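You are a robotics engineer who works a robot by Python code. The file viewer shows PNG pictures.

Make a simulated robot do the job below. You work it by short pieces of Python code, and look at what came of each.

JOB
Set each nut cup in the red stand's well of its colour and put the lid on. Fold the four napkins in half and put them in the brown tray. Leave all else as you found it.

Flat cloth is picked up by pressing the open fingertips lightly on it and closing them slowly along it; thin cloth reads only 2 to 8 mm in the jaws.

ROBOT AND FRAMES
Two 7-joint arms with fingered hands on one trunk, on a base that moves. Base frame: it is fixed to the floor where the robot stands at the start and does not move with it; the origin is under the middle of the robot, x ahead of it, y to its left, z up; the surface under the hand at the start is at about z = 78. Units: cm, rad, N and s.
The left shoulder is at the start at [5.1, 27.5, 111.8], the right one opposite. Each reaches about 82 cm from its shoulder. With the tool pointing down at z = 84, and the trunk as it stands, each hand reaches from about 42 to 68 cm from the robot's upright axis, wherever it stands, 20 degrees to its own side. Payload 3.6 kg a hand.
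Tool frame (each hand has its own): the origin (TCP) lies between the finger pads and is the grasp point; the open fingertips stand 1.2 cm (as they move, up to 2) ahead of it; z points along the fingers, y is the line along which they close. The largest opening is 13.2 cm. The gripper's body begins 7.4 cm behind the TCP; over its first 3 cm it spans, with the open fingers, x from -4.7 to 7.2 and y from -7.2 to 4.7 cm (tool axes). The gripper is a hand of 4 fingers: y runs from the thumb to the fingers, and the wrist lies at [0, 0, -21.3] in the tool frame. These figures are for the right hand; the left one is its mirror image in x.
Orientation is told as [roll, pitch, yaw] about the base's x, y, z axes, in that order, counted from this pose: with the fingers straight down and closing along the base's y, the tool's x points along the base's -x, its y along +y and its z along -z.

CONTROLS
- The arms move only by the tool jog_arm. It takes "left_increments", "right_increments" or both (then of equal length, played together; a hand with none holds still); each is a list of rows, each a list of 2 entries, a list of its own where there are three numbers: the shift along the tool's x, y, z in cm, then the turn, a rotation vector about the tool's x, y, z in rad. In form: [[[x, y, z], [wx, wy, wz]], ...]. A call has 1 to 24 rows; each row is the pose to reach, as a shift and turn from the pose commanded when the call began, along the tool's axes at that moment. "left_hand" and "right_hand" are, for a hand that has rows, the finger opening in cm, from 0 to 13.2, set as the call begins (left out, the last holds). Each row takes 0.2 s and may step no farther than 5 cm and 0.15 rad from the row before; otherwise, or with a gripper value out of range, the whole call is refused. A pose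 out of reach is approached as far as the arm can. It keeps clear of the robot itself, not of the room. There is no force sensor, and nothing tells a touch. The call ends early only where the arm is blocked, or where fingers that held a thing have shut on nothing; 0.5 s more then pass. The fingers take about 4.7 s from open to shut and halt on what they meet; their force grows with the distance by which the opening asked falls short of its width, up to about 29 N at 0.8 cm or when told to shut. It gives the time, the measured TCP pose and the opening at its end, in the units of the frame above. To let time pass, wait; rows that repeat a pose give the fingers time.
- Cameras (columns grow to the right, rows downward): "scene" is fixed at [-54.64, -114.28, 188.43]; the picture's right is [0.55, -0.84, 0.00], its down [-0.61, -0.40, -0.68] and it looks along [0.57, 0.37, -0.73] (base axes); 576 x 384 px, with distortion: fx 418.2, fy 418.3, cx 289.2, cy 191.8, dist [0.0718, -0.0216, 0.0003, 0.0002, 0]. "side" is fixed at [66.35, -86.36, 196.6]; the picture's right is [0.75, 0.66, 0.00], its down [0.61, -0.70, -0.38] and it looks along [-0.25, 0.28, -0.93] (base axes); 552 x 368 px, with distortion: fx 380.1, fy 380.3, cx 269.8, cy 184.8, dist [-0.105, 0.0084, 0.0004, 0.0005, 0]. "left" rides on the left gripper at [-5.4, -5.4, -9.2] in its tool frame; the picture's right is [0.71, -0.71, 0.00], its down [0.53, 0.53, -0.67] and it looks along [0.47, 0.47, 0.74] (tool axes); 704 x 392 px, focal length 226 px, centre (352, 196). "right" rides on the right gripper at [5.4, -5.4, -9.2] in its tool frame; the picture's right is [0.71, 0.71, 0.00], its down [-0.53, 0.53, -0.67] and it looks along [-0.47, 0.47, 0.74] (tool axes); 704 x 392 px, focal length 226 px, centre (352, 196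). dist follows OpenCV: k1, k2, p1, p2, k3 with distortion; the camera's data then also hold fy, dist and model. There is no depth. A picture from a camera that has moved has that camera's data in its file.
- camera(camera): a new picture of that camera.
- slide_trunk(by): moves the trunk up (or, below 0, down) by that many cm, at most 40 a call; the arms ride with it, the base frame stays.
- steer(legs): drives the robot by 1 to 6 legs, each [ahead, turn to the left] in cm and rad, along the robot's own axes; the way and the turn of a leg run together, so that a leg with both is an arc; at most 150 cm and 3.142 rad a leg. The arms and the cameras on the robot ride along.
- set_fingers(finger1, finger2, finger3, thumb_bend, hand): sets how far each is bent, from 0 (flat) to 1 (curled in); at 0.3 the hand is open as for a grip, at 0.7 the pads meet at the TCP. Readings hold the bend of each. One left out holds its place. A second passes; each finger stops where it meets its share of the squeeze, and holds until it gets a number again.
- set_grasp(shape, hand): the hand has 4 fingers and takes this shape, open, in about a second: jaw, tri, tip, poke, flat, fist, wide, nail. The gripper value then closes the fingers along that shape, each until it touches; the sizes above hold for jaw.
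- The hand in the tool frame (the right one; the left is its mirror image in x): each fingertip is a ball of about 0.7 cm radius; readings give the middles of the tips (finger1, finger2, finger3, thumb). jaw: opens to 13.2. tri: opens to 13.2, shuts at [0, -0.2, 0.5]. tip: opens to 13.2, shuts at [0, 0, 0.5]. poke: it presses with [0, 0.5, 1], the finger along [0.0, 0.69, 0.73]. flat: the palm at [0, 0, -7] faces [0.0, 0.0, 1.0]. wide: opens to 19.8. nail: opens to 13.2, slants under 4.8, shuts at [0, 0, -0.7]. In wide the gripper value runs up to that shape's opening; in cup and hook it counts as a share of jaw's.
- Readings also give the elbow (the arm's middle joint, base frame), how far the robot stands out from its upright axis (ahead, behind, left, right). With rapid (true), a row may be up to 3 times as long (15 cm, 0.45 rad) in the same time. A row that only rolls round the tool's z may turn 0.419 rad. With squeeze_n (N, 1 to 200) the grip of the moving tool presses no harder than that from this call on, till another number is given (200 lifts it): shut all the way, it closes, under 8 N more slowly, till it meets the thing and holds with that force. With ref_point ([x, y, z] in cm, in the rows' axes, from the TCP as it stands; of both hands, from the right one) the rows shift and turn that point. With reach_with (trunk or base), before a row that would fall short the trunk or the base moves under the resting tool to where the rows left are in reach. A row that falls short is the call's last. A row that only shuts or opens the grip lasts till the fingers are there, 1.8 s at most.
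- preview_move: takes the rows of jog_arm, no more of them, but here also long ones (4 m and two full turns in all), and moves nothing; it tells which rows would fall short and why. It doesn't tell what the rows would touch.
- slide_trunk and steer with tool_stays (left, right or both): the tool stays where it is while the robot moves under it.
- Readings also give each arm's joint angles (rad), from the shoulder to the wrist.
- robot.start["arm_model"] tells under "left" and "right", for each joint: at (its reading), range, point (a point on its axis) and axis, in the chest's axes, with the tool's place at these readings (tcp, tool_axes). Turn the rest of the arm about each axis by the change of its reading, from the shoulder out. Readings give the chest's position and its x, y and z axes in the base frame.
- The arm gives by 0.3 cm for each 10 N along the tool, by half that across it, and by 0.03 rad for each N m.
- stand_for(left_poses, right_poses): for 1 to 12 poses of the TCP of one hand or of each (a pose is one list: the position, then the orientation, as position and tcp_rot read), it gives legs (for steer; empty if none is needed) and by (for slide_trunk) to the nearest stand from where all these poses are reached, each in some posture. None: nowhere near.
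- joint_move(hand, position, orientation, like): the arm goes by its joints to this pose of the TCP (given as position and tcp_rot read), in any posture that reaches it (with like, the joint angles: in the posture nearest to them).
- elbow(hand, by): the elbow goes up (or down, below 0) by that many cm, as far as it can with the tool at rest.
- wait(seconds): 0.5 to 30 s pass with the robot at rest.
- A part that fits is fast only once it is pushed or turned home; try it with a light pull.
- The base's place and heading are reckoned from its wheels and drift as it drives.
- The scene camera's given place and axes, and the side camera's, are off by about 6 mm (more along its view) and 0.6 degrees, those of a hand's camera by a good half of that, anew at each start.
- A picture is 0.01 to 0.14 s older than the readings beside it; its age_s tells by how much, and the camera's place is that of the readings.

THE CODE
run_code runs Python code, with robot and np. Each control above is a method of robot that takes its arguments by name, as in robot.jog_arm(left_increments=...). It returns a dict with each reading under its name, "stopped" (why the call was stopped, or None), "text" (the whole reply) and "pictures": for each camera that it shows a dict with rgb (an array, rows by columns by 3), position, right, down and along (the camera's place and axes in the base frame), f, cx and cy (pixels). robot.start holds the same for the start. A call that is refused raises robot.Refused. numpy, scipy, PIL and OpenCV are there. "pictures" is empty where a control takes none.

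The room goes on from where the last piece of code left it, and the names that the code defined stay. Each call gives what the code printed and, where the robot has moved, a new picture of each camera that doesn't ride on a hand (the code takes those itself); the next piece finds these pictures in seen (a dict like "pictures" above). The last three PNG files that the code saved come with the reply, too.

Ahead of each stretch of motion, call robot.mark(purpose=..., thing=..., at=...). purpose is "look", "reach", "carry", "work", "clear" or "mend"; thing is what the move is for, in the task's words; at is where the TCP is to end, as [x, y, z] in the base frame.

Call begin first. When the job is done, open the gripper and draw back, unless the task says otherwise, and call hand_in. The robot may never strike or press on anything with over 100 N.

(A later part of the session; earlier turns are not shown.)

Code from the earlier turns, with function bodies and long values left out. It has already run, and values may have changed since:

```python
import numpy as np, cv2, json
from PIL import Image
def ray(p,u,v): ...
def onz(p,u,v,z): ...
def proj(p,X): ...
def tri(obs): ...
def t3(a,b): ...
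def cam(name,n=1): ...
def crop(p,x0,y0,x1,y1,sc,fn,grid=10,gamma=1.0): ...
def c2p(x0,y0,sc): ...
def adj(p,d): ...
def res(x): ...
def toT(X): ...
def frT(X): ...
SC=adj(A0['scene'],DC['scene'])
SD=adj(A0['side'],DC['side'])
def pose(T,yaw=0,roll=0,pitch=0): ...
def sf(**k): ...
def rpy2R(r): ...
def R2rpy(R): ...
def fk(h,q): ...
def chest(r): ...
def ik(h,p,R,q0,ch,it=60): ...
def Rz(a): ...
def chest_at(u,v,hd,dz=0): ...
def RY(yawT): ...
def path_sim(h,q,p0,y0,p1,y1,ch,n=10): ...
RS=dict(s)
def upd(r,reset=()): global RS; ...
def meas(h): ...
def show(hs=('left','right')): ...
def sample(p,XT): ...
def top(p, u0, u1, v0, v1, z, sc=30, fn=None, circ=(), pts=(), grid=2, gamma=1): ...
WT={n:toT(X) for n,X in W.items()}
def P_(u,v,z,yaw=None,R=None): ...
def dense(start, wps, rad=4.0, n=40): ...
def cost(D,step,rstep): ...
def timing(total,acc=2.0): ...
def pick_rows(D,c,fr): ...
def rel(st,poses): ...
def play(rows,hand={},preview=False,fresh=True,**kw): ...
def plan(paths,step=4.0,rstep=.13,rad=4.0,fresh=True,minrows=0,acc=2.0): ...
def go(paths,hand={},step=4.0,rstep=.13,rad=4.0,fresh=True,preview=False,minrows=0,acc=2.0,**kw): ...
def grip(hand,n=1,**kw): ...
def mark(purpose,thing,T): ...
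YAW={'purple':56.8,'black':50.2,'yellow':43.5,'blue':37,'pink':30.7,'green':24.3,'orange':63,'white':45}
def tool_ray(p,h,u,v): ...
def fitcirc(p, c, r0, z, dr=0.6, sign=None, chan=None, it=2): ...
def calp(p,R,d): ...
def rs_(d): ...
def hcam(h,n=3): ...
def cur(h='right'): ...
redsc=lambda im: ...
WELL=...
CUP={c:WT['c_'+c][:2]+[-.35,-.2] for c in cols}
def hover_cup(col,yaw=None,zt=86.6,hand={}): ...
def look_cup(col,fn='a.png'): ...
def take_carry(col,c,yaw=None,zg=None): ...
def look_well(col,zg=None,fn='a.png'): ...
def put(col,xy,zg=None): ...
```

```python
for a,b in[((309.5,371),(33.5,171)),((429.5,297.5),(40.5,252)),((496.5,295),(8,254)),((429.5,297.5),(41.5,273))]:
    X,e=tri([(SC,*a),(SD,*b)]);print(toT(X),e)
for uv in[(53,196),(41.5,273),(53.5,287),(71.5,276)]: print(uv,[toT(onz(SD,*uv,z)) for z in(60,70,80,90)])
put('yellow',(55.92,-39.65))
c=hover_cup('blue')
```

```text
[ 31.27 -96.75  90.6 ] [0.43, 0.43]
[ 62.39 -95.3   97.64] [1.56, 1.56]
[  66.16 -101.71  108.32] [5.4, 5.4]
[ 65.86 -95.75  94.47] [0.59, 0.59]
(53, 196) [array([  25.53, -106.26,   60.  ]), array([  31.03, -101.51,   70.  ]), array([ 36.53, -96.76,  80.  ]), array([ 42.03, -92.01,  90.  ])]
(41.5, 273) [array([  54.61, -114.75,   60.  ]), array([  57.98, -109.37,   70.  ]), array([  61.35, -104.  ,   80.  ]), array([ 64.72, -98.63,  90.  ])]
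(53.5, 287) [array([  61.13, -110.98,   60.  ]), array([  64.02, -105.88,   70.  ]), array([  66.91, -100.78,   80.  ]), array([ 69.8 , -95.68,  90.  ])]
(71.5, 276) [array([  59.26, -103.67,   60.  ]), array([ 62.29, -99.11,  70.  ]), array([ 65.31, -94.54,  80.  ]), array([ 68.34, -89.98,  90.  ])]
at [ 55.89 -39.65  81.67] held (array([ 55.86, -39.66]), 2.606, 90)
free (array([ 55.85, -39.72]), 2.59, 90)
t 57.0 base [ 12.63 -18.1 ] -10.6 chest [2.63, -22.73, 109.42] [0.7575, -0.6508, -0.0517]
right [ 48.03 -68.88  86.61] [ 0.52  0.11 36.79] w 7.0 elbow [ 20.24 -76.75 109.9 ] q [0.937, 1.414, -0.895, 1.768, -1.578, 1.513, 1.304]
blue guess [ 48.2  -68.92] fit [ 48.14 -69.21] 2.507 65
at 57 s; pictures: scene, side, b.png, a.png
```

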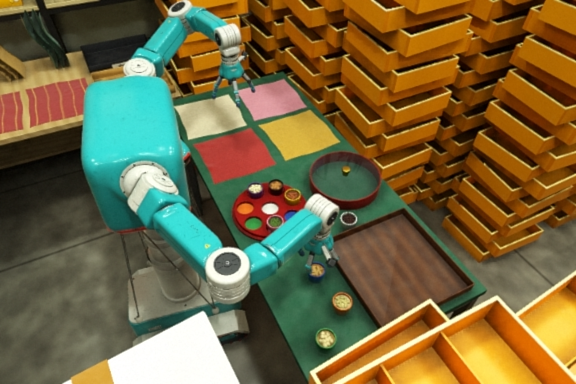

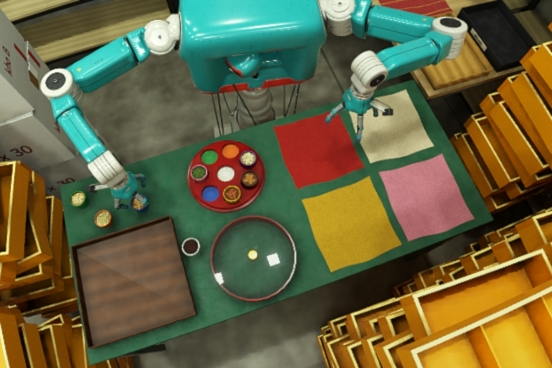

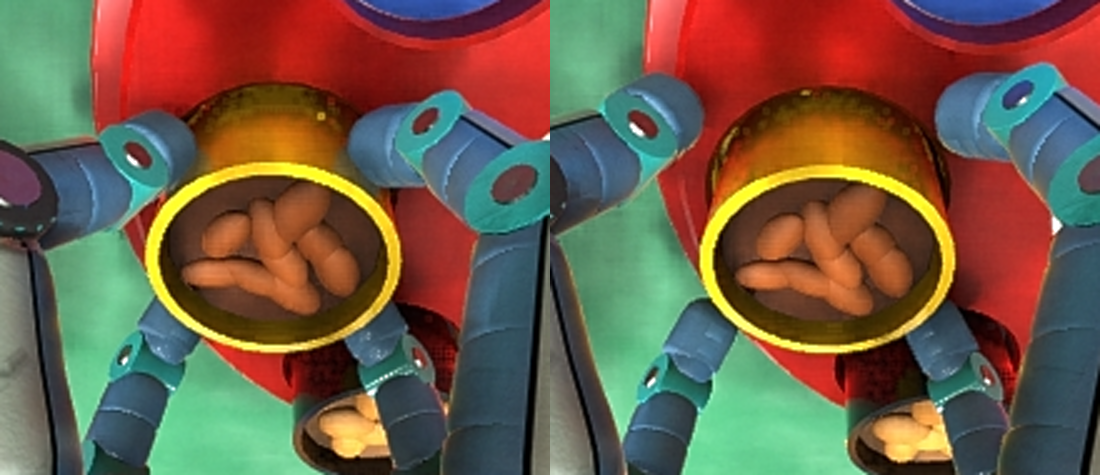

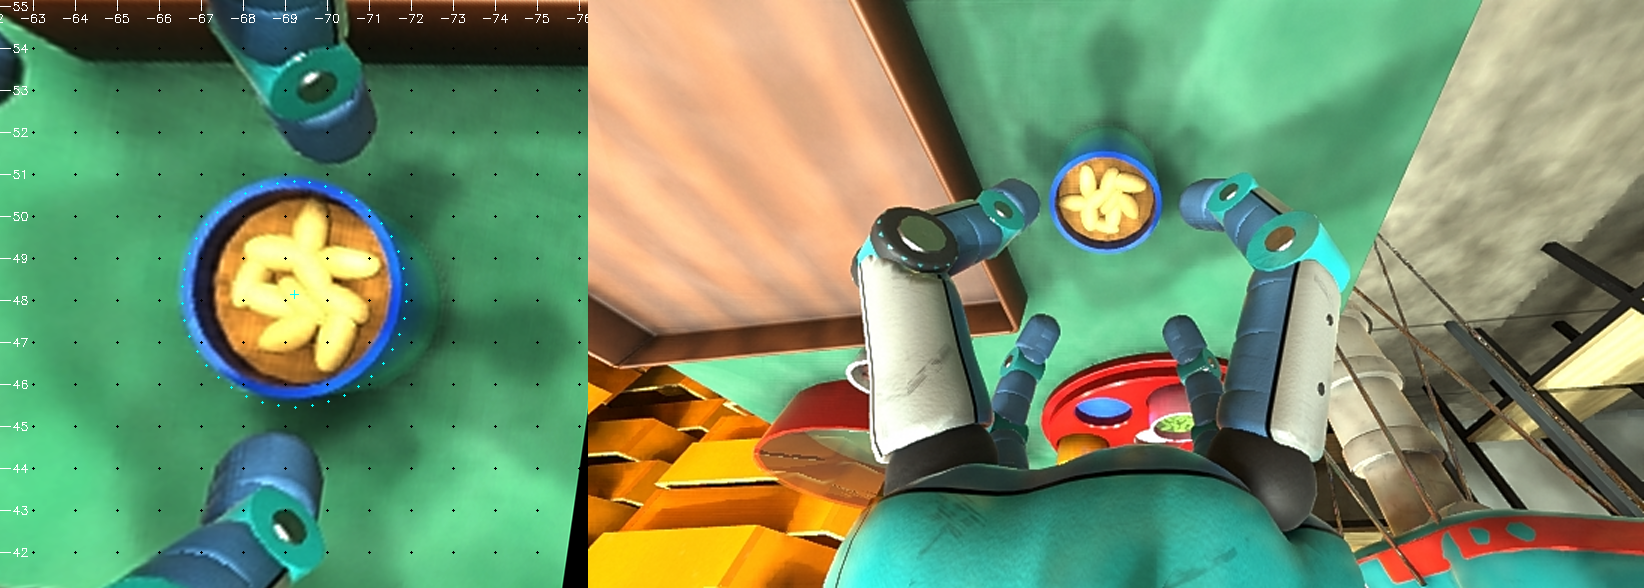

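```python
res_=take_carry('blue',(48.32,-69.12))
```

```text
width 4.86 tips [[3.2, 0.0, 0.54], [0.04, 3.26, 0.43], [-2.98, 0.02, 0.54], [-0.06, -2.96, 0.47]]
t 62.3 base [ 12.63 -18.1 ] -10.6 chest [2.62, -22.77, 109.35] [0.7575, -0.6507, -0.0523]
right [ 52.25 -46.26  87.1 ] [-0.11 -0.11 37.25] w 4.83 elbow [ 33.92 -68.64 106.09] q [1.206, 0.918, -1.026, 1.89, -1.696, 1.667, 1.913]
held off [-0.06  0.03] 2.601 81
blue well guess (52.27, -46.2) fit [ 52.43 -46.2 ] 2.844 50
at 62 s; pictures: scene, side, a.png
```

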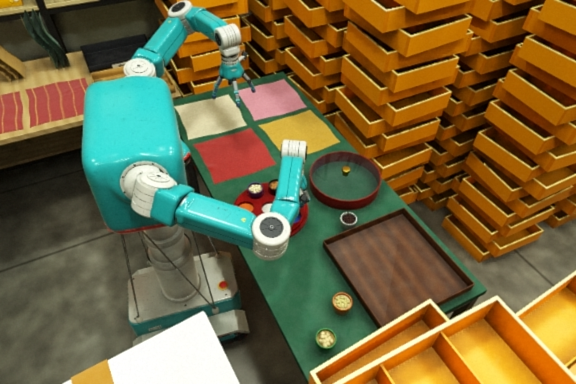

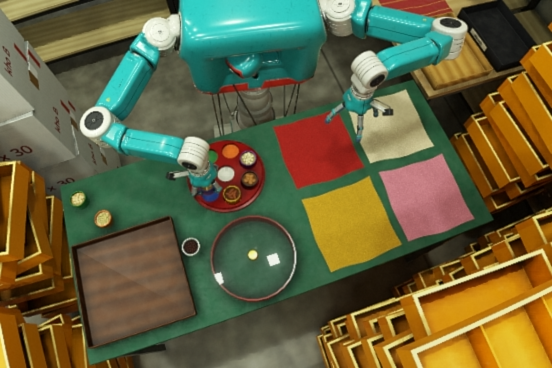

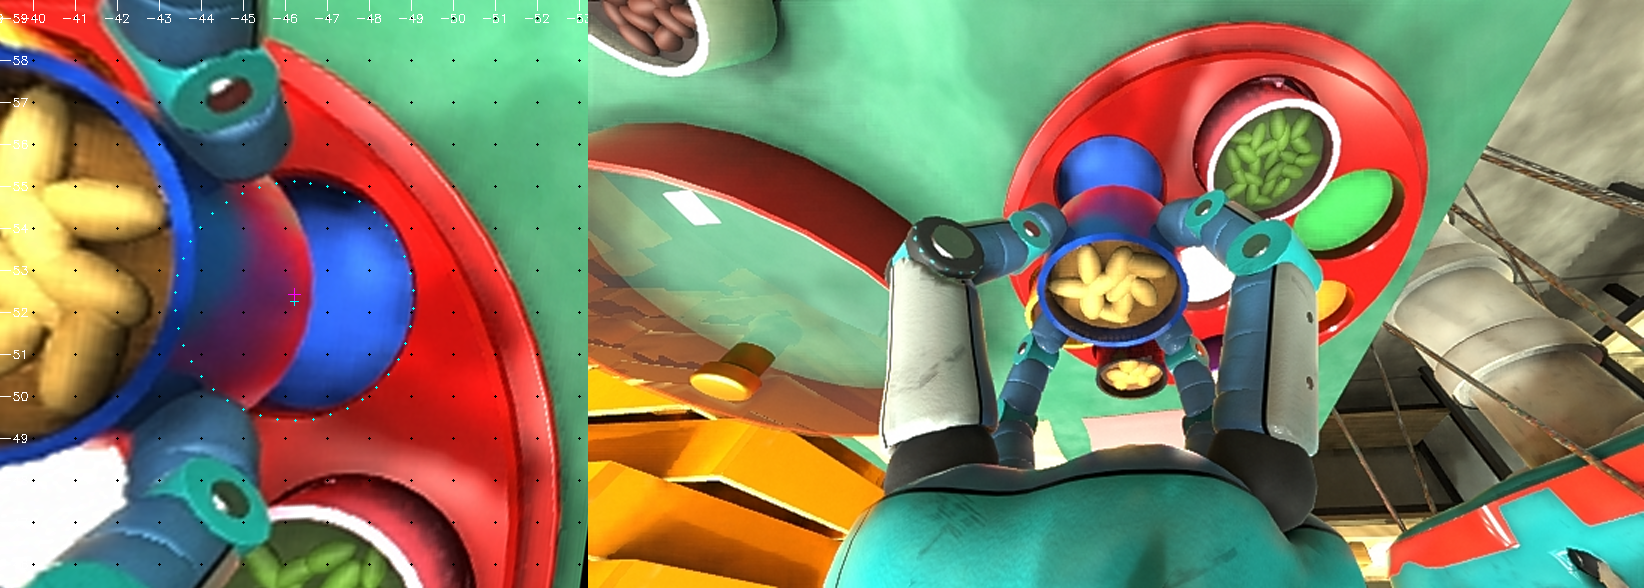

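```python
put('blue',(52.45,-46.22))
CUP['orange']=WT['c_orange'][:2]+[-.7,-.5]
c=hover_cup('orange',yaw=50)
```

```text
at [ 52.44 -46.17  81.68] held (array([ 52.37, -46.16]), 2.61, 82)
free (array([ 52.34, -46.12]), 2.592, 90)
t 67.7 base [ 12.63 -18.1 ] -10.6 chest [2.59, -22.73, 109.54] [0.7575, -0.6508, -0.0512]
right [ 49.61 -81.46  86.54] [-0.11 -0.23 49.97] w 6.94 elbow [ 20.96 -76.56 110.01] q [0.967, 1.396, -0.929, 1.302, -1.555, 1.497, 0.628]
orange guess [ 49.74 -81.44] fit [ 49.61 -81.56] 2.646 90
at 68 s; pictures: scene, side, b.png, a.png
```

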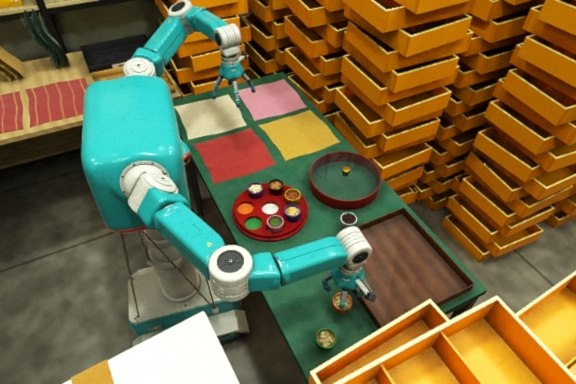

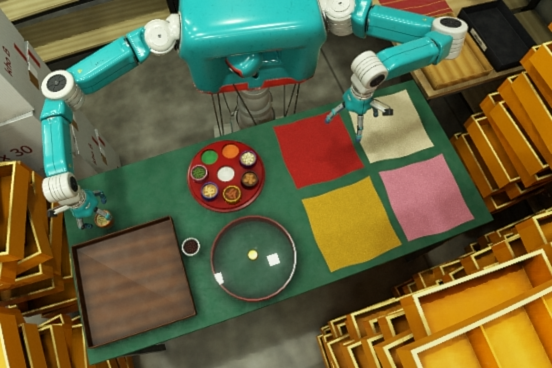

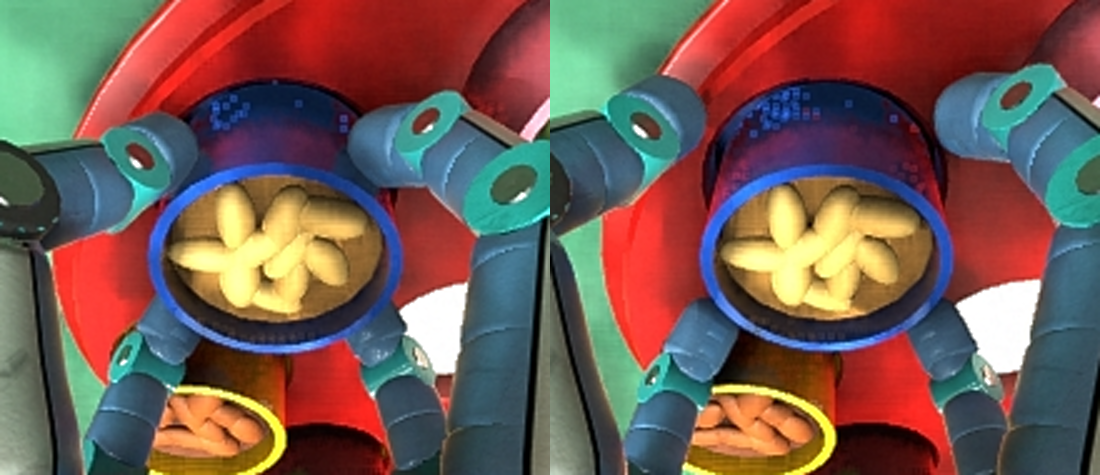

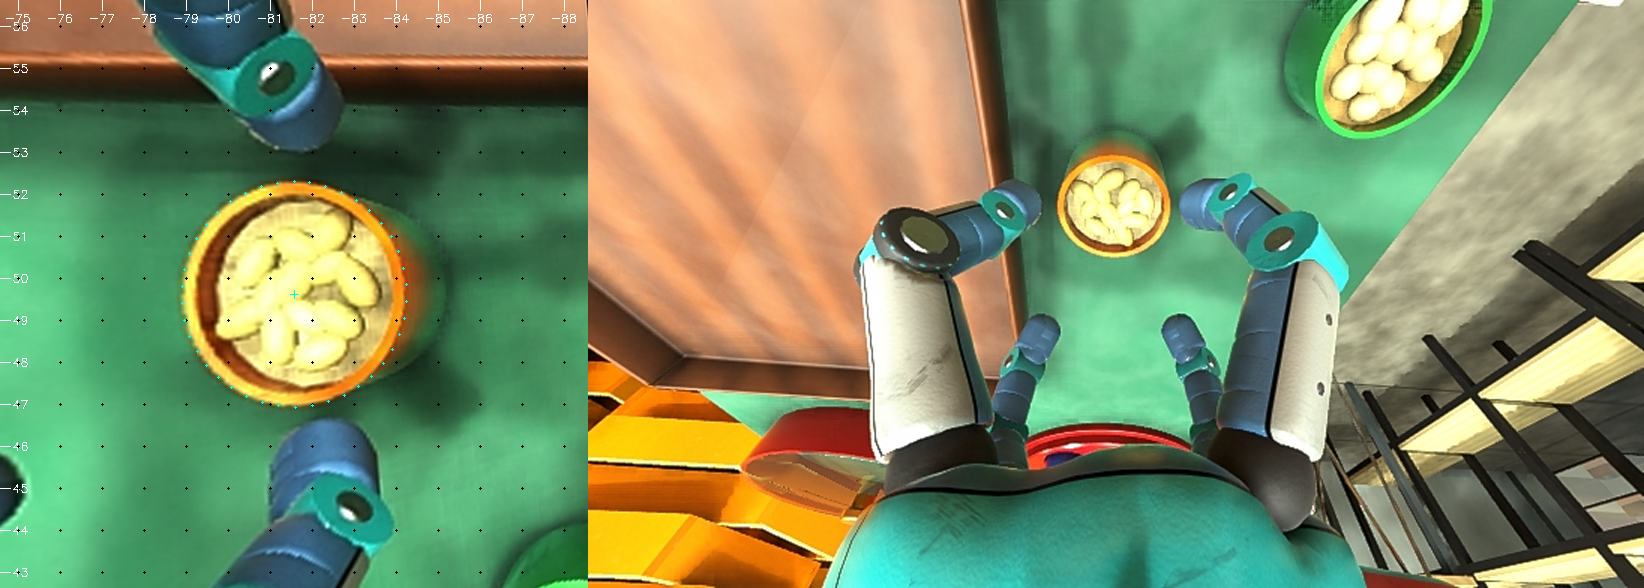

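```python
p=hcam('right');print(fitcirc(p,CUP['green'],2.66,81.3,dr=.6))
res_=take_carry('orange',(49.62,-81.53),yaw=50)
```

```text
(array([ 40.2 , -88.55]), 2.558, 47)
width 4.79 tips [[3.25, 0.05, 0.55], [0.02, 3.16, 0.5], [-3.01, -0.02, 0.42], [0.05, -2.95, 0.51]]
t 74.8 base [ 12.63 -18.1 ] -10.6 chest [2.62, -22.73, 109.5] [0.7575, -0.6508, -0.0516]
right [ 39.93 -35.34  87.25] [ 0.   -0.23 62.69] w 4.76 elbow [ 37.52 -63.9  104.48] q [1.243, 0.726, -1.101, 2.306, -1.705, 1.726, 2.068]
held off [-0.01 -0.04] 2.607 76
orange well guess (39.8, -35.35) fit [ 39.53 -35.25] 2.854 45
at 75 s; pictures: scene, side, a.png
```

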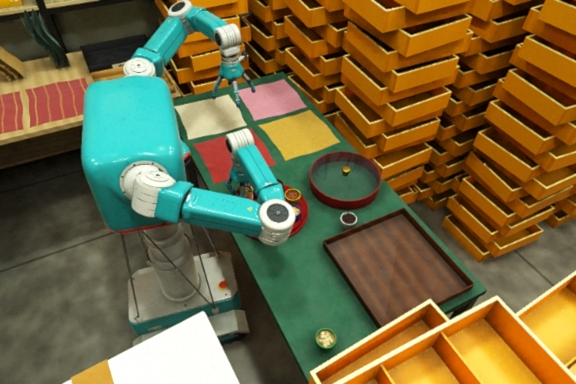

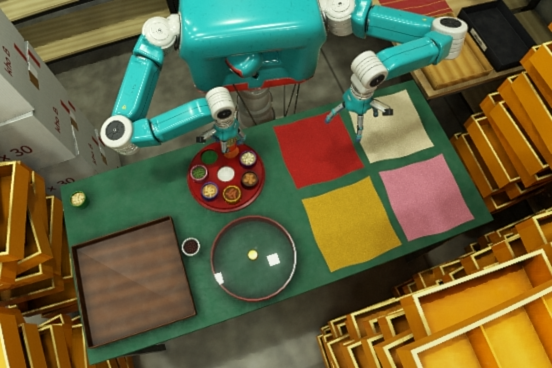

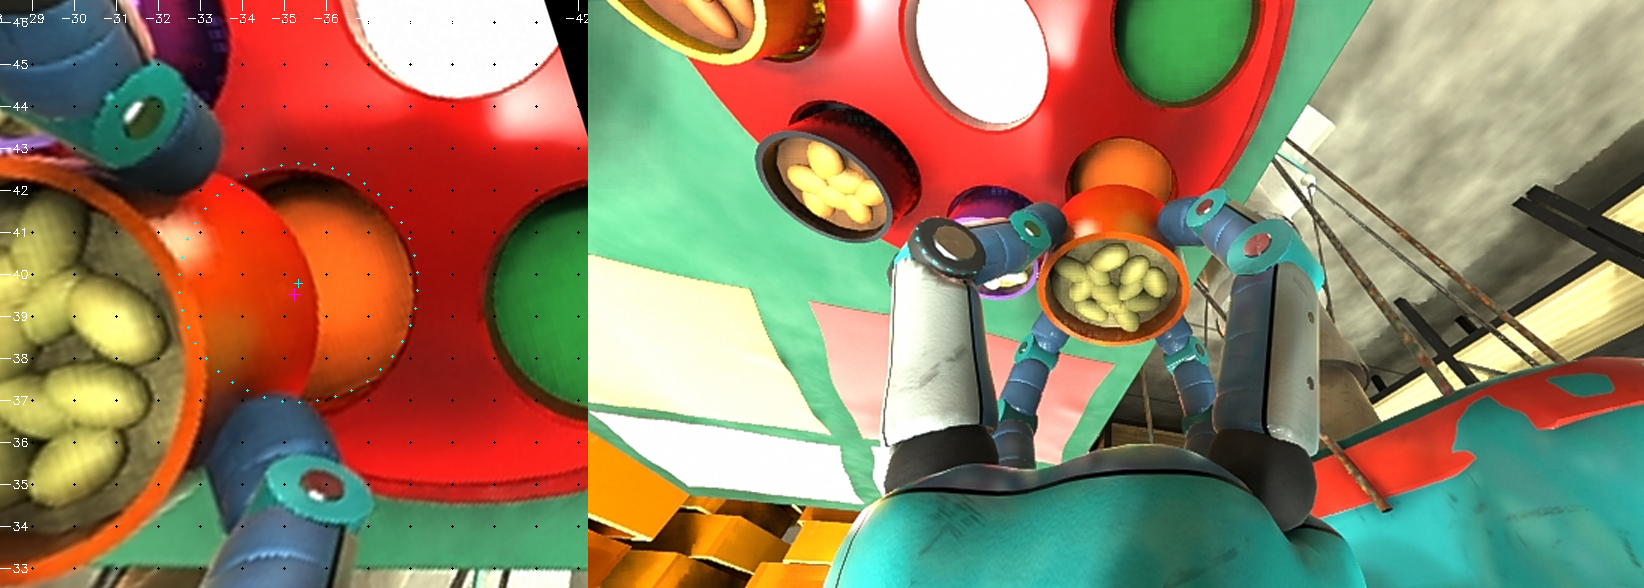

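```python
p=hcam('right');print('green well',fitcirc(p,WELL['green'],2.84,79.55,dr=.45,sign=1,chan=redsc),'white',fitcirc(p,WELL['white'],2.84,79.55,dr=.45,sign=1,chan=redsc))
put('orange',(39.57,-35.24))
CUP['green']=np.array([40.05,-88.5]);YAW['green']=114.3
c=hover_cup('green',yaw=128)
```

```text
green well (array([ 39.52, -42.64]), 2.693, 39) white (array([ 47.04, -39.15]), 2.845, 65)
at [ 39.56 -35.27  81.72] held (array([ 39.5 , -35.31]), 2.606, 87)
free (array([ 39.49, -35.25]), 2.625, 87)
t 81.1 base [ 12.63 -18.1 ] -10.6 chest [2.61, -22.72, 109.46] [0.7575, -0.6507, -0.0517]
right [ 39.98 -88.5   86.58] [ -0.11  -0.17 127.84] w 6.94 elbow [ 13.7  -77.63 113.81] q [0.808, 1.662, -0.986, 1.346, -1.363, 1.349, -0.955]
green guess [ 40.05 -88.5 ] fit [ 39.97 -88.5 ] 2.517 56
at 81 s; pictures: scene, side, b.png, a.png
```

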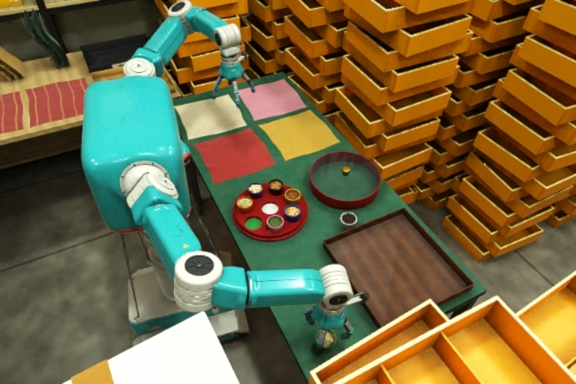

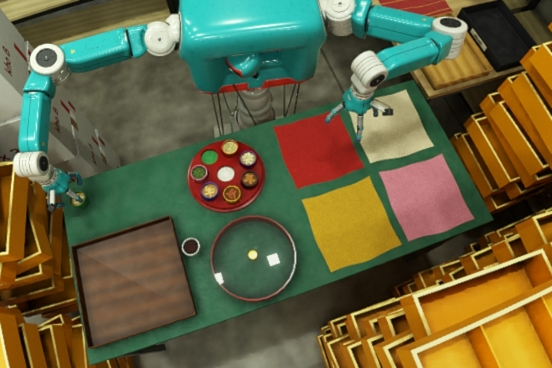

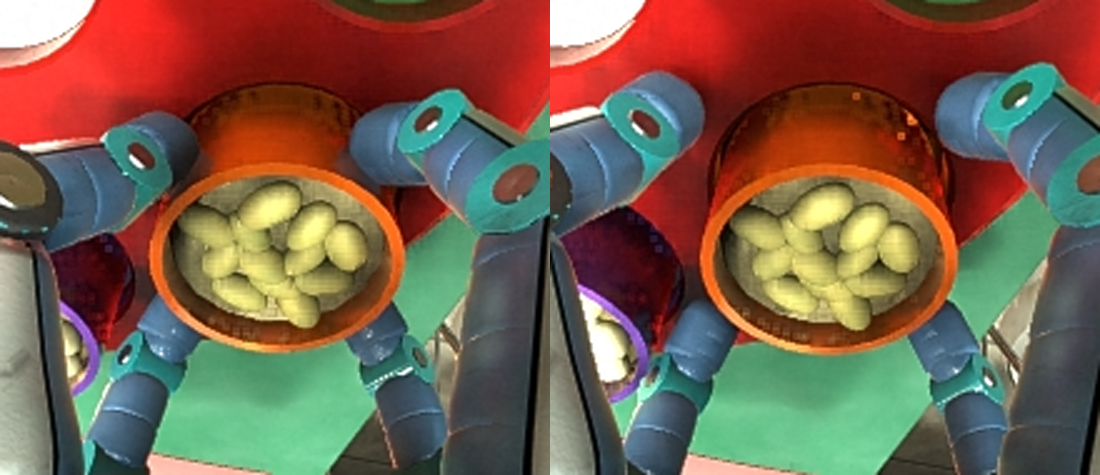

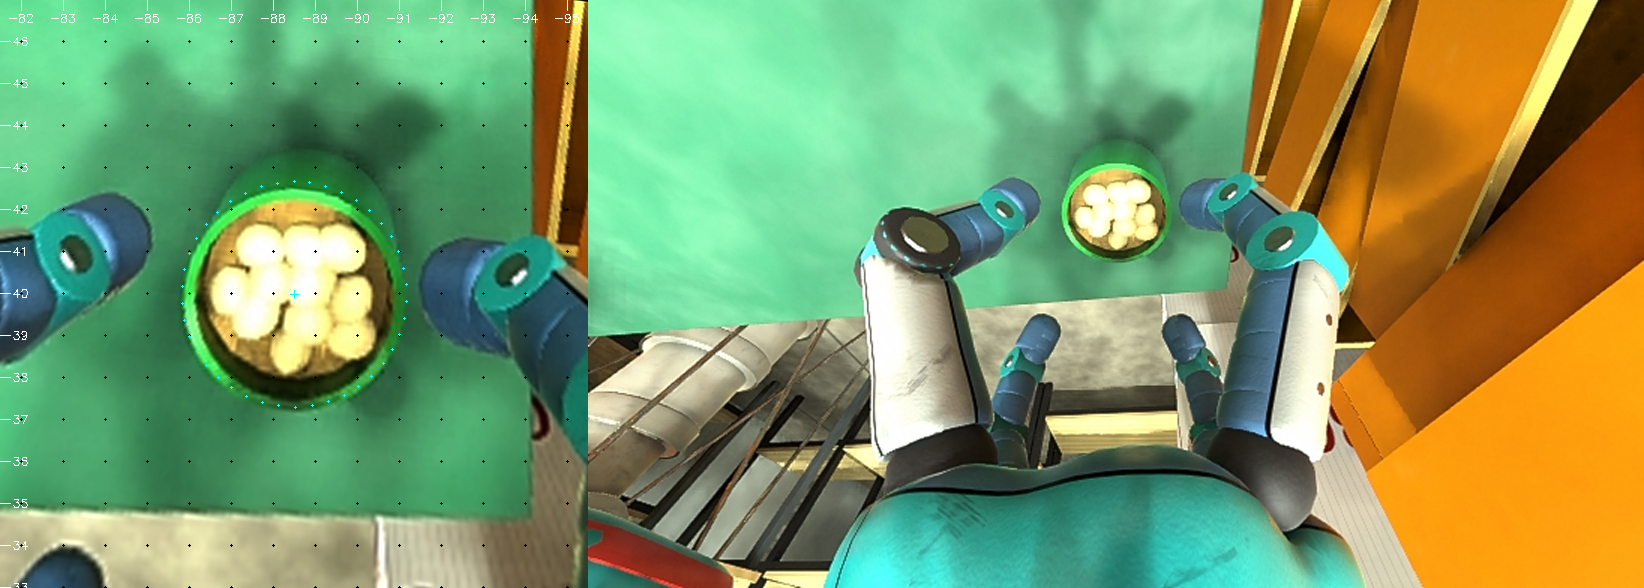

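```python
WELL['green']=(39.35,-42.7);WELL['white']=(47.15,-39.25)
res_=take_carry('green',(39.9,-88.45),yaw=128)
```

```text
width 4.76 tips [[3.12, -0.08, 0.47], [0.0, 3.33, 0.5], [-3.15, -0.01, 0.49], [-0.08, -3.03, 0.55]]
t 87.5 base [ 12.63 -18.1 ] -10.6 chest [2.64, -22.75, 109.3] [0.7575, -0.6507, -0.0525]
right [ 39.22 -42.68  86.75] [  0.17   0.17 114.54] w 4.76 elbow [ 31.88 -70.49 106.02] q [1.157, 0.997, -1.058, 2.398, -1.681, 1.665, 0.988]
held off [-0.09  0.06] 2.626 81
green well guess (39.35, -42.7) fit [ 39.1 -42.7] 2.869 52
at 87 s; pictures: scene, side, a.png
```

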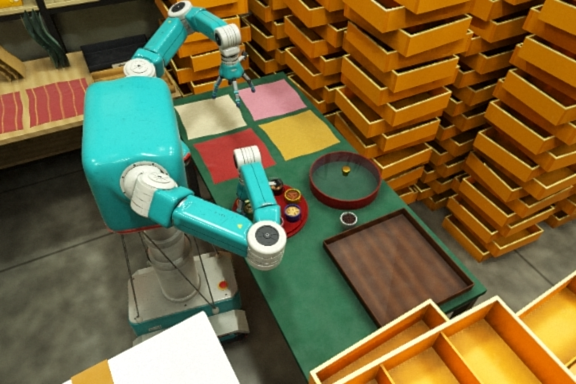

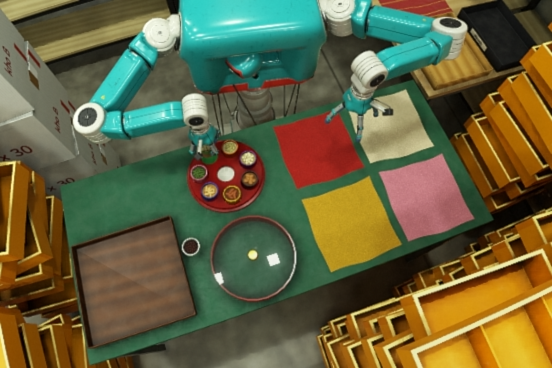

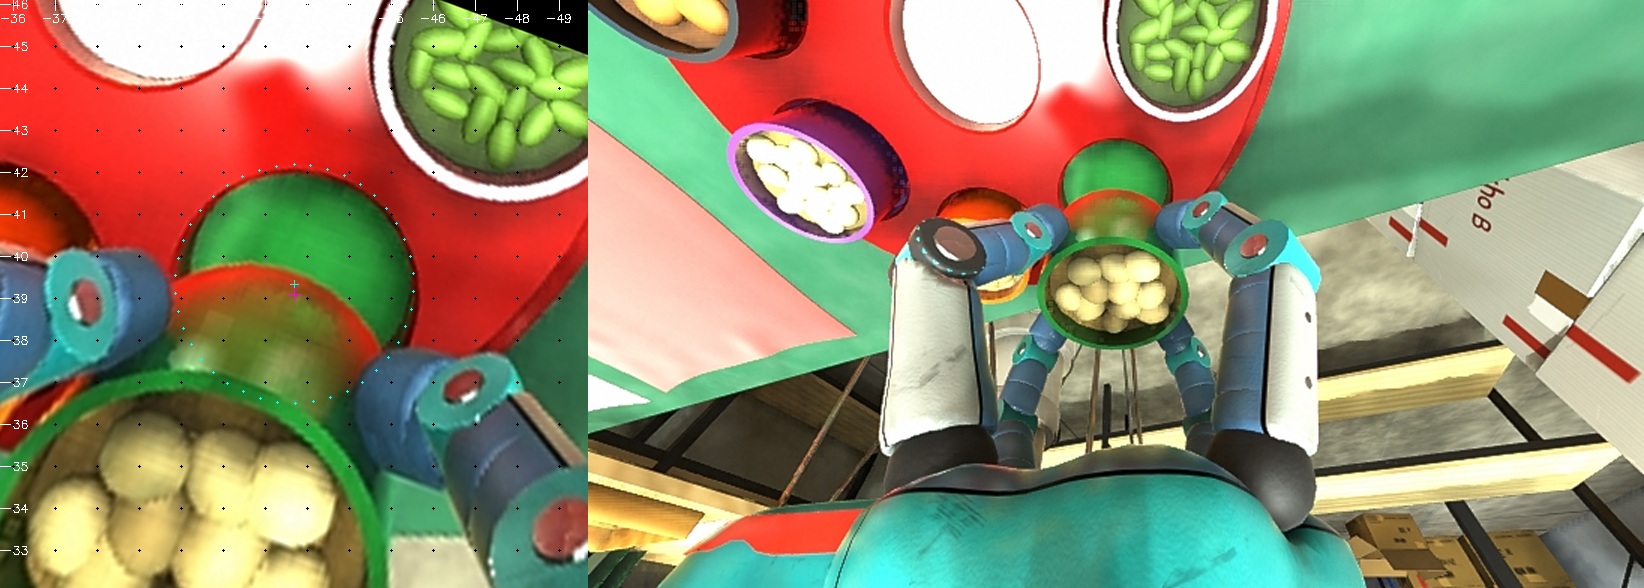

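```python
put('green',(39.2,-42.75))
CUP['white']=np.array([68.1,-56.8]);YAW['white']=135
c=hover_cup('white',yaw=135)
p=hcam('right')
top(p,60,76,-64,-48,80.4,40,'c.png',grid=1,gamma=1.2);
```

```text
at [ 39.21 -42.76  81.7 ] held (array([ 39.09, -42.7 ]), 2.616, 80)
free (array([ 39.02, -42.7 ]), 2.623, 84)
t 92.8 base [ 12.63 -18.1 ] -10.6 chest [2.65, -22.76, 109.3] [0.7575, -0.6507, -0.0526]
right [ 68.1  -56.84  86.68] [  0.11   0.11 134.88] w 6.94 elbow [ 39.5  -61.84 108.09] q [1.388, 0.686, -1.105, 0.895, -1.71, 1.587, -0.506]
white guess [ 68.1 -56.8] fit [ 67.78 -57.06] 2.697 65
at 93 s; pictures: scene, side, b.png, a.png, c.png
```

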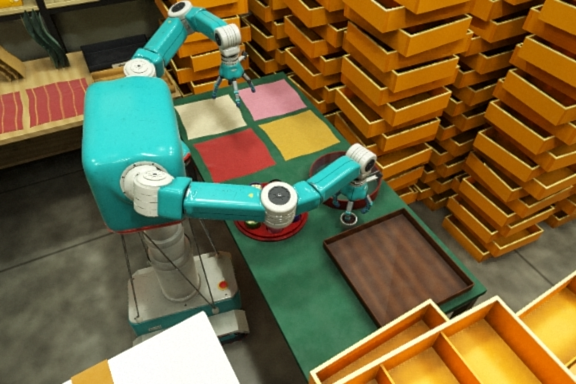

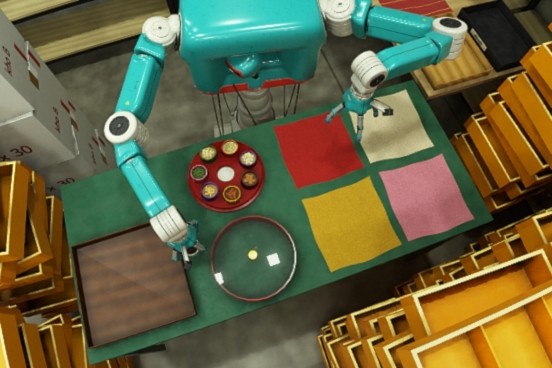

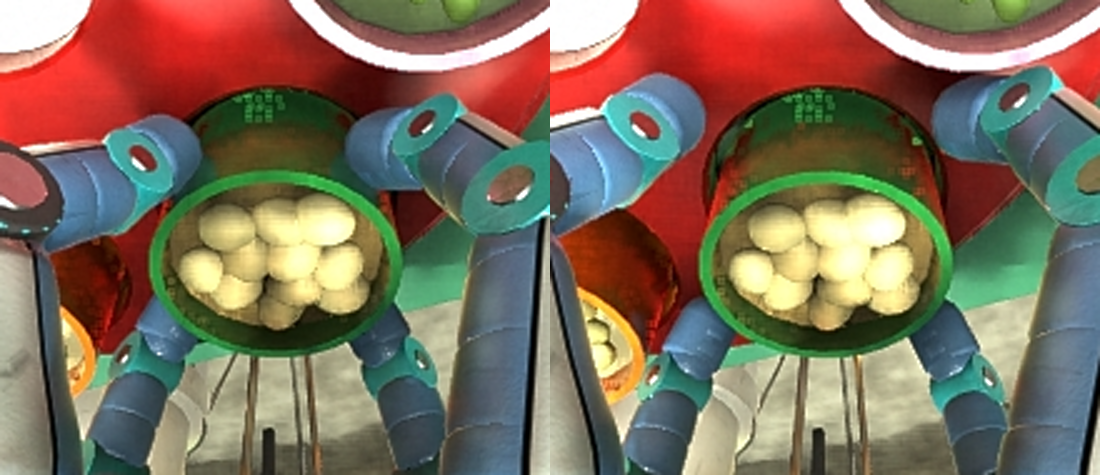

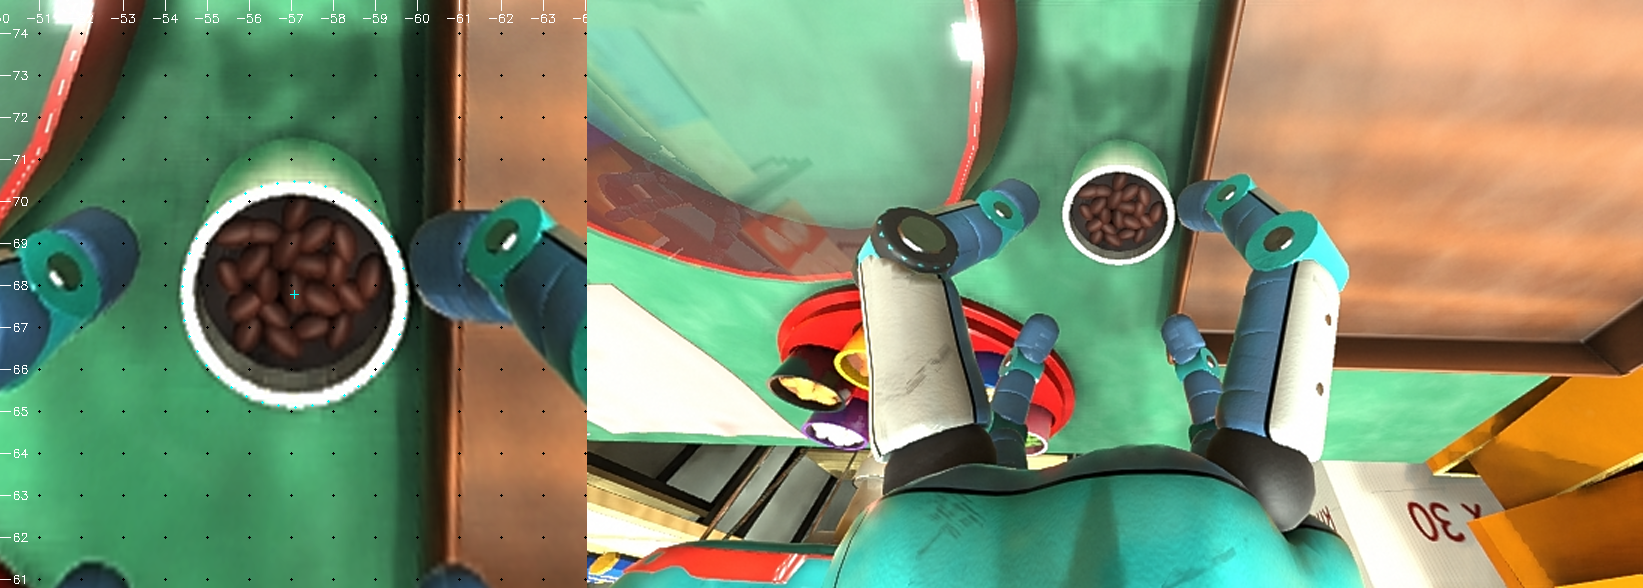

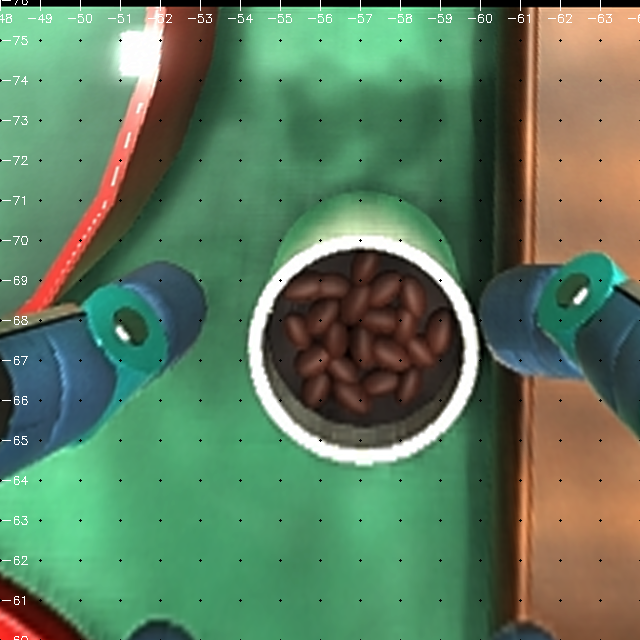

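```python
WELL['white']=(46.95,-39.25)
res_=take_carry('white',(67.8,-56.88),yaw=135,zg=80.8)
```

```text
width 4.9 tips [[3.44, 0.01, 0.51], [0.05, 3.24, 0.48], [-2.94, 0.0, 0.51], [-0.04, -2.95, 0.52]]
t 98.4 base [ 12.63 -18.1 ] -10.6 chest [2.65, -22.76, 109.3] [0.7575, -0.6507, -0.0526]
right [ 46.91 -39.26  87.22] [ -0.11  -0.11 135.34] w 4.9 elbow [ 36.28 -66.11 106.2 ] q [1.267, 0.822, -1.1, 2.086, -1.681, 1.665, 0.506]
held off [-0.04  0.02] 2.562 52
white well guess (46.95, -39.25) fit [ 47.11 -39.35] 2.83 50
at 98 s; pictures: scene, side, a.png
```

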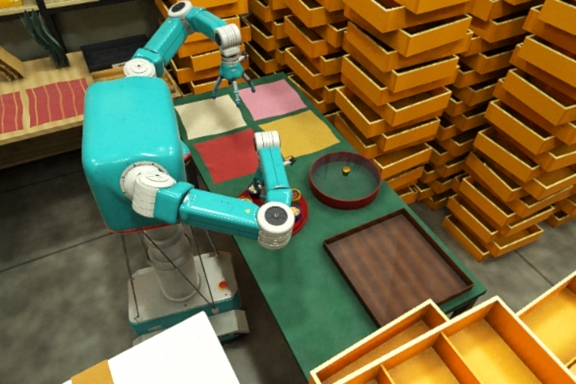

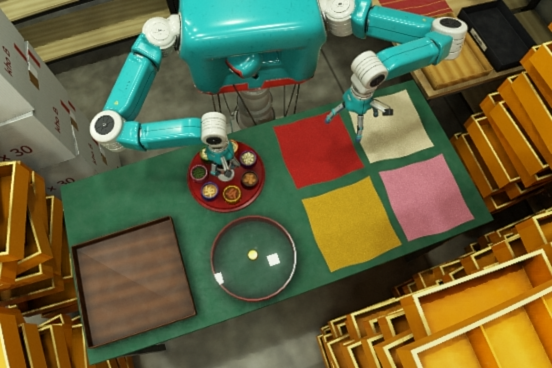

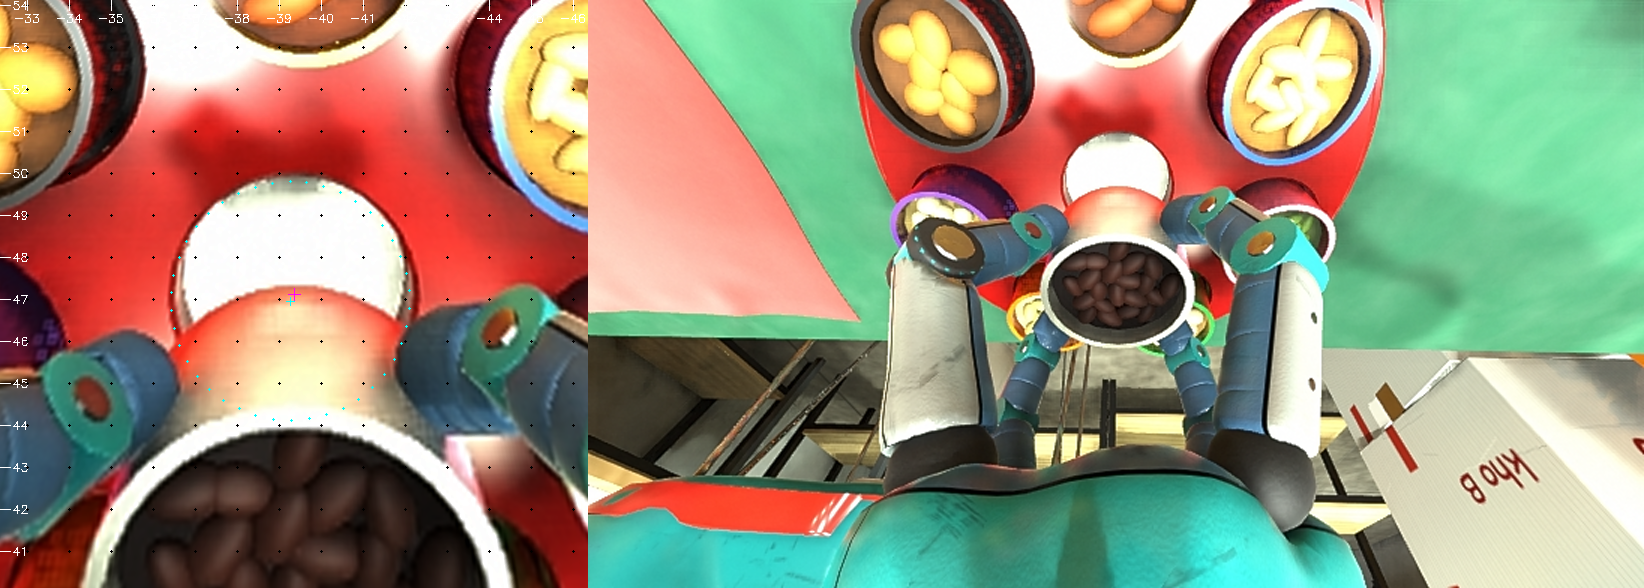

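```python
put('white',(47.14,-39.25),zg=80.8)
k=cur()
mark('reach','lid',[77.4,-39.7,84.3])
go({'right':[P_(k[0],k[1],89,135),P_(68,-53,91,120)]},hand={},step=4,rad=4);show()
p=hcam('right');Image.fromarray(p['rgb']).resize((1408,784),Image.LANCZOS).save('a.png')
for hd in(5,7,9):
    ch=chest_at(12.63,-18.1,np.radians(hd));q=np.array(RS['right_joint angles'])
    for T in[(77.4,-39.7,91),(77.4,-39.7,84),(77.4,-39.7,91),(60,-39.5,91),(47.1,-39.3,91),(47.1,-39.3,85)]:
        q,e,pts=ik('right',frT(T),RY(np.radians(135)),q,ch);print(hd,T,round(e,2),q)
```

```text
at [ 47.16 -39.26  81.84] held (array([ 47.01, -39.38]), 2.695, 88)
free (array([ 47.25, -39.41]), 2.622, 56)
t 103.5 base [ 12.63 -18.1 ] -10.6 chest [2.66, -22.76, 109.3] [0.7575, -0.6507, -0.0527]
left [ 51.96   0.01 101.09] [ 0.29  0.23 79.76] w 13.19 elbow [ 45.72  28.   118.27] q [1.532, 1.319, -1.033, 2.203, -1.22, 1.681, 1.271]
right [ 67.97 -53.16  90.92] [  0.11   0.   120.1 ] w 7.0 elbow [ 40.12 -60.99 110.21] q [1.461, 0.675, -1.096, 0.963, -1.681, 1.662, -0.148]
5 (77.4, -39.7, 91) 0.0 [ 1.48  0.65 -1.1   0.78 -1.69  1.64 -0.28]
5 (77.4, -39.7, 84) 0.0 [ 1.38  0.6  -1.13  0.74 -1.72  1.53 -0.3 ]
5 (77.4, -39.7, 91) 0.0 [ 1.48  0.65 -1.1   0.78 -1.69  1.64 -0.28]
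5 (60, -39.5, 91) 0.0 [ 1.25  1.06 -1.01  1.86 -1.59  1.67  0.34]
5 (47.1, -39.3, 91) 0.0 [ 1.18  1.2  -0.96  2.37 -1.53  1.65  0.71]
5 (47.1, -39.3, 85) 0.0 [ 1.06  1.16 -1.05  2.36 -1.72  1.58  0.7 ]
7 (77.4, -39.7, 91) 0.0 [ 1.44  0.73 -1.09  0.88 -1.68  1.65 -0.23]
7 (77.4, -39.7, 84) 0.0 [ 1.34  0.68 -1.12  0.85 -1.72  1.53 -0.25]
7 (77.4, -39.7, 91) 0.0 [ 1.44  0.73 -1.09  0.88 -1.68  1.65 -0.23]
7 (60, -39.5, 91) 0.0 [ 1.23  1.12 -1.    1.9  -1.58  1.66  0.36]
7 (47.1, -39.3, 91) 0.0 [ 1.16  1.26 -0.95  2.41 -1.52  1.63  0.73]
7 (47.1, -39.3, 85) 0.0 [ 1.03  1.21 -1.04  2.39 -1.72  1.56  0.72]
9 (77.4, -39.7, 91) 0.0 [ 1.41  0.8  -1.08  0.97 -1.67  1.65 -0.19]
9 (77.4, -39.7, 84) 0.0 [ 1.31  0.76 -1.11  0.94 -1.71  1.53 -0.2 ]
9 (77.4, -39.7, 91) 0.0 [ 1.41  0.8  -1.08  0.97 -1.67  1.65 -0.19]
9 (60, -39.5, 91) 0.0 [ 1.2   1.18 -0.98  1.94 -1.57  1.65  0.38]
9 (47.1, -39.3, 91) 0.0 [ 1.13  1.31 -0.93  2.44 -1.51  1.61  0.75]
9 (47.1, -39.3, 85) 0.0 [ 1.01  1.26 -1.03  2.43 -1.72  1.54  0.74]
at 103 s; pictures: scene, side, b.png, a.png
```

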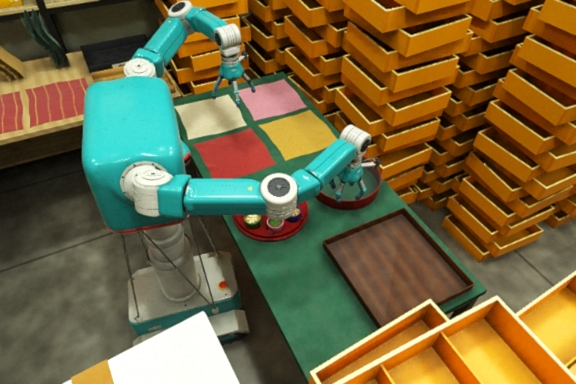

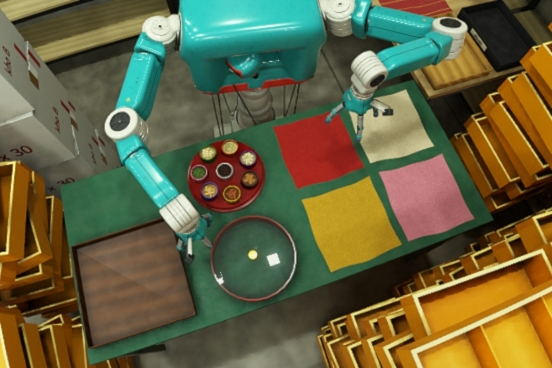

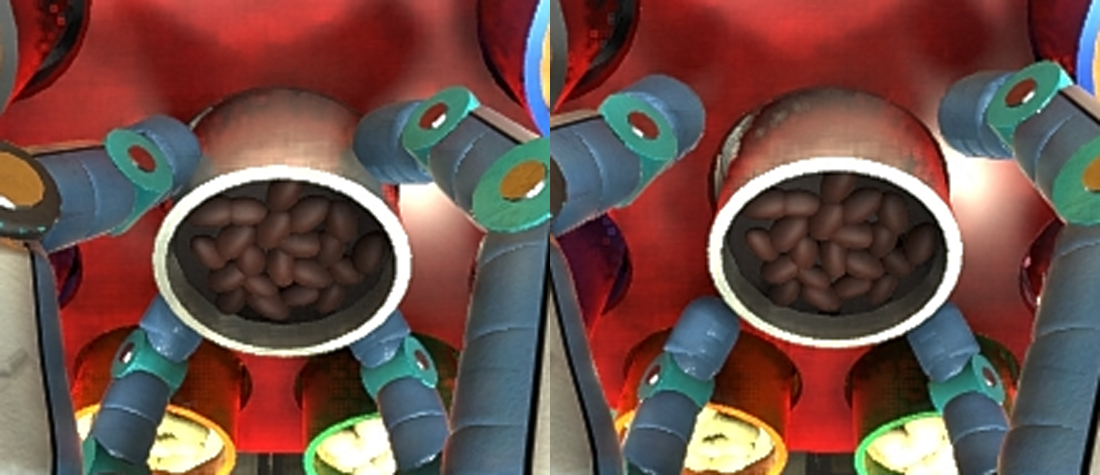

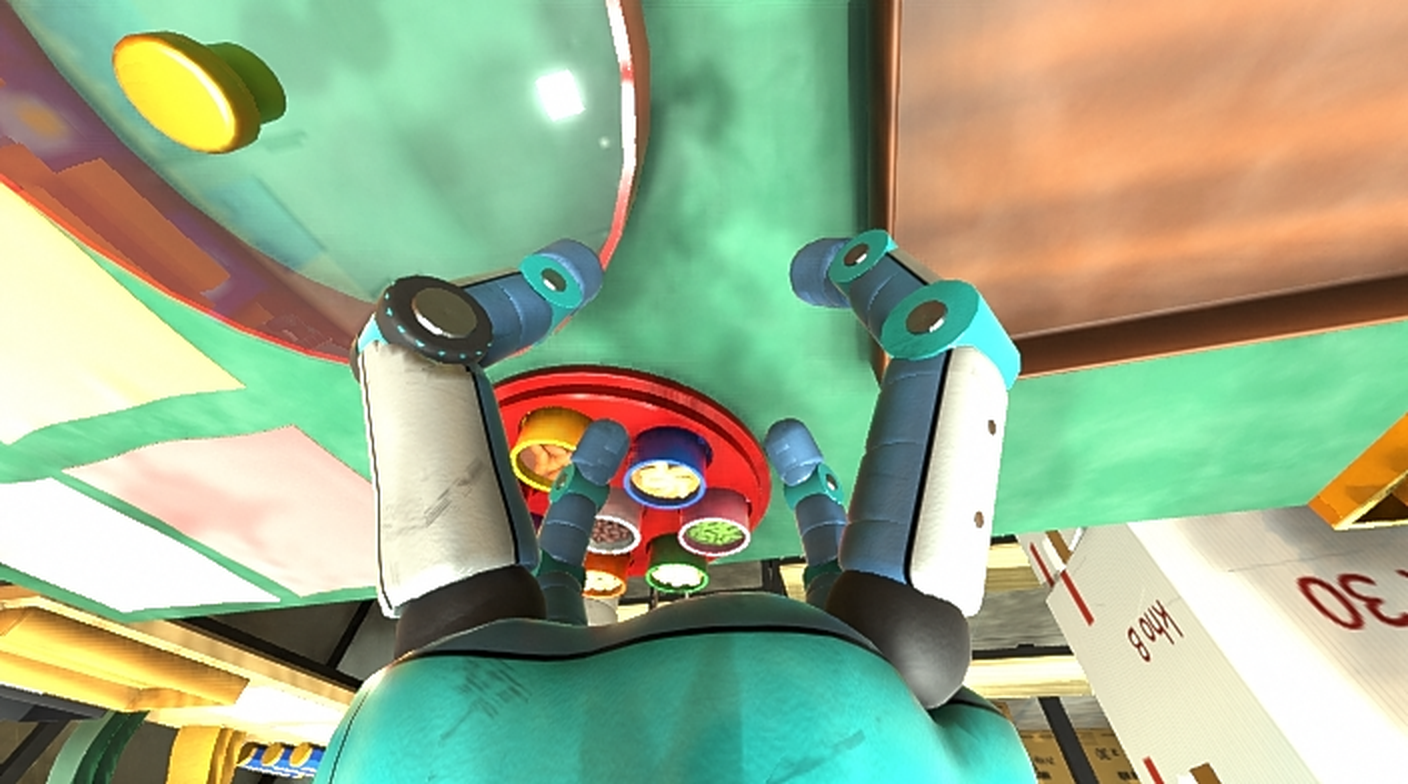

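```python
p_l0=hcam('right')
r=upd(robot.steer(legs=[[0,float(np.radians(15.3))]]),('left','right'));show()
p_l1=hcam('right');Image.fromarray(p_l1['rgb']).resize((1408,784),Image.LANCZOS).save('a.png')
for z in(84.6,85.0,85.4): print(z,fitcirc(p_l0,(77.4,-39.7),1.45,z,dr=.7),fitcirc(p_l1,(77.4,-39.7),1.45,z,dr=.7))
im1=top(p_l0,73,83,-45,-35,85.2,60,None,grid=1);im2=top(p_l1,73,83,-45,-35,85.2,60,None,grid=1)
Image.fromarray(np.hstack([im1,im2])).save('b.png')
top(p_l1,60,86,-56,-22,82.8,36,'c.png',grid=2);
```

```text
t 105.3 base [ 12.37 -19.49] 4.1 chest [2.14, -23.64, 109.3] [0.9008, -0.431, -0.0525]
left [ 45.77   8.32 101.06] [ 0.29  0.17 95.35] w 13.19 elbow [ 32.57  33.77 118.38] q [1.534, 1.319, -1.033, 2.206, -1.22, 1.681, 1.283]
right [ 75.11 -38.82  91.  ] [  0.     0.11 135.17] w 7.0 elbow [ 50.3  -53.76 110.21] q [1.459, 0.679, -1.096, 0.969, -1.681, 1.66, -0.145]
84.6 (array([ 77.27, -39.7 ]), 1.425, 76) (array([ 77.15, -39.83]), 1.383, 73)
85.0 (array([ 77.23, -40.1 ]), 1.389, 77) (array([ 77.3 , -39.81]), 1.346, 75)
85.4 (array([ 77.19, -40.49]), 1.351, 77) (array([ 77.45, -39.79]), 1.313, 73)
at 105 s; pictures: scene, side, a.png, b.png, c.png
```

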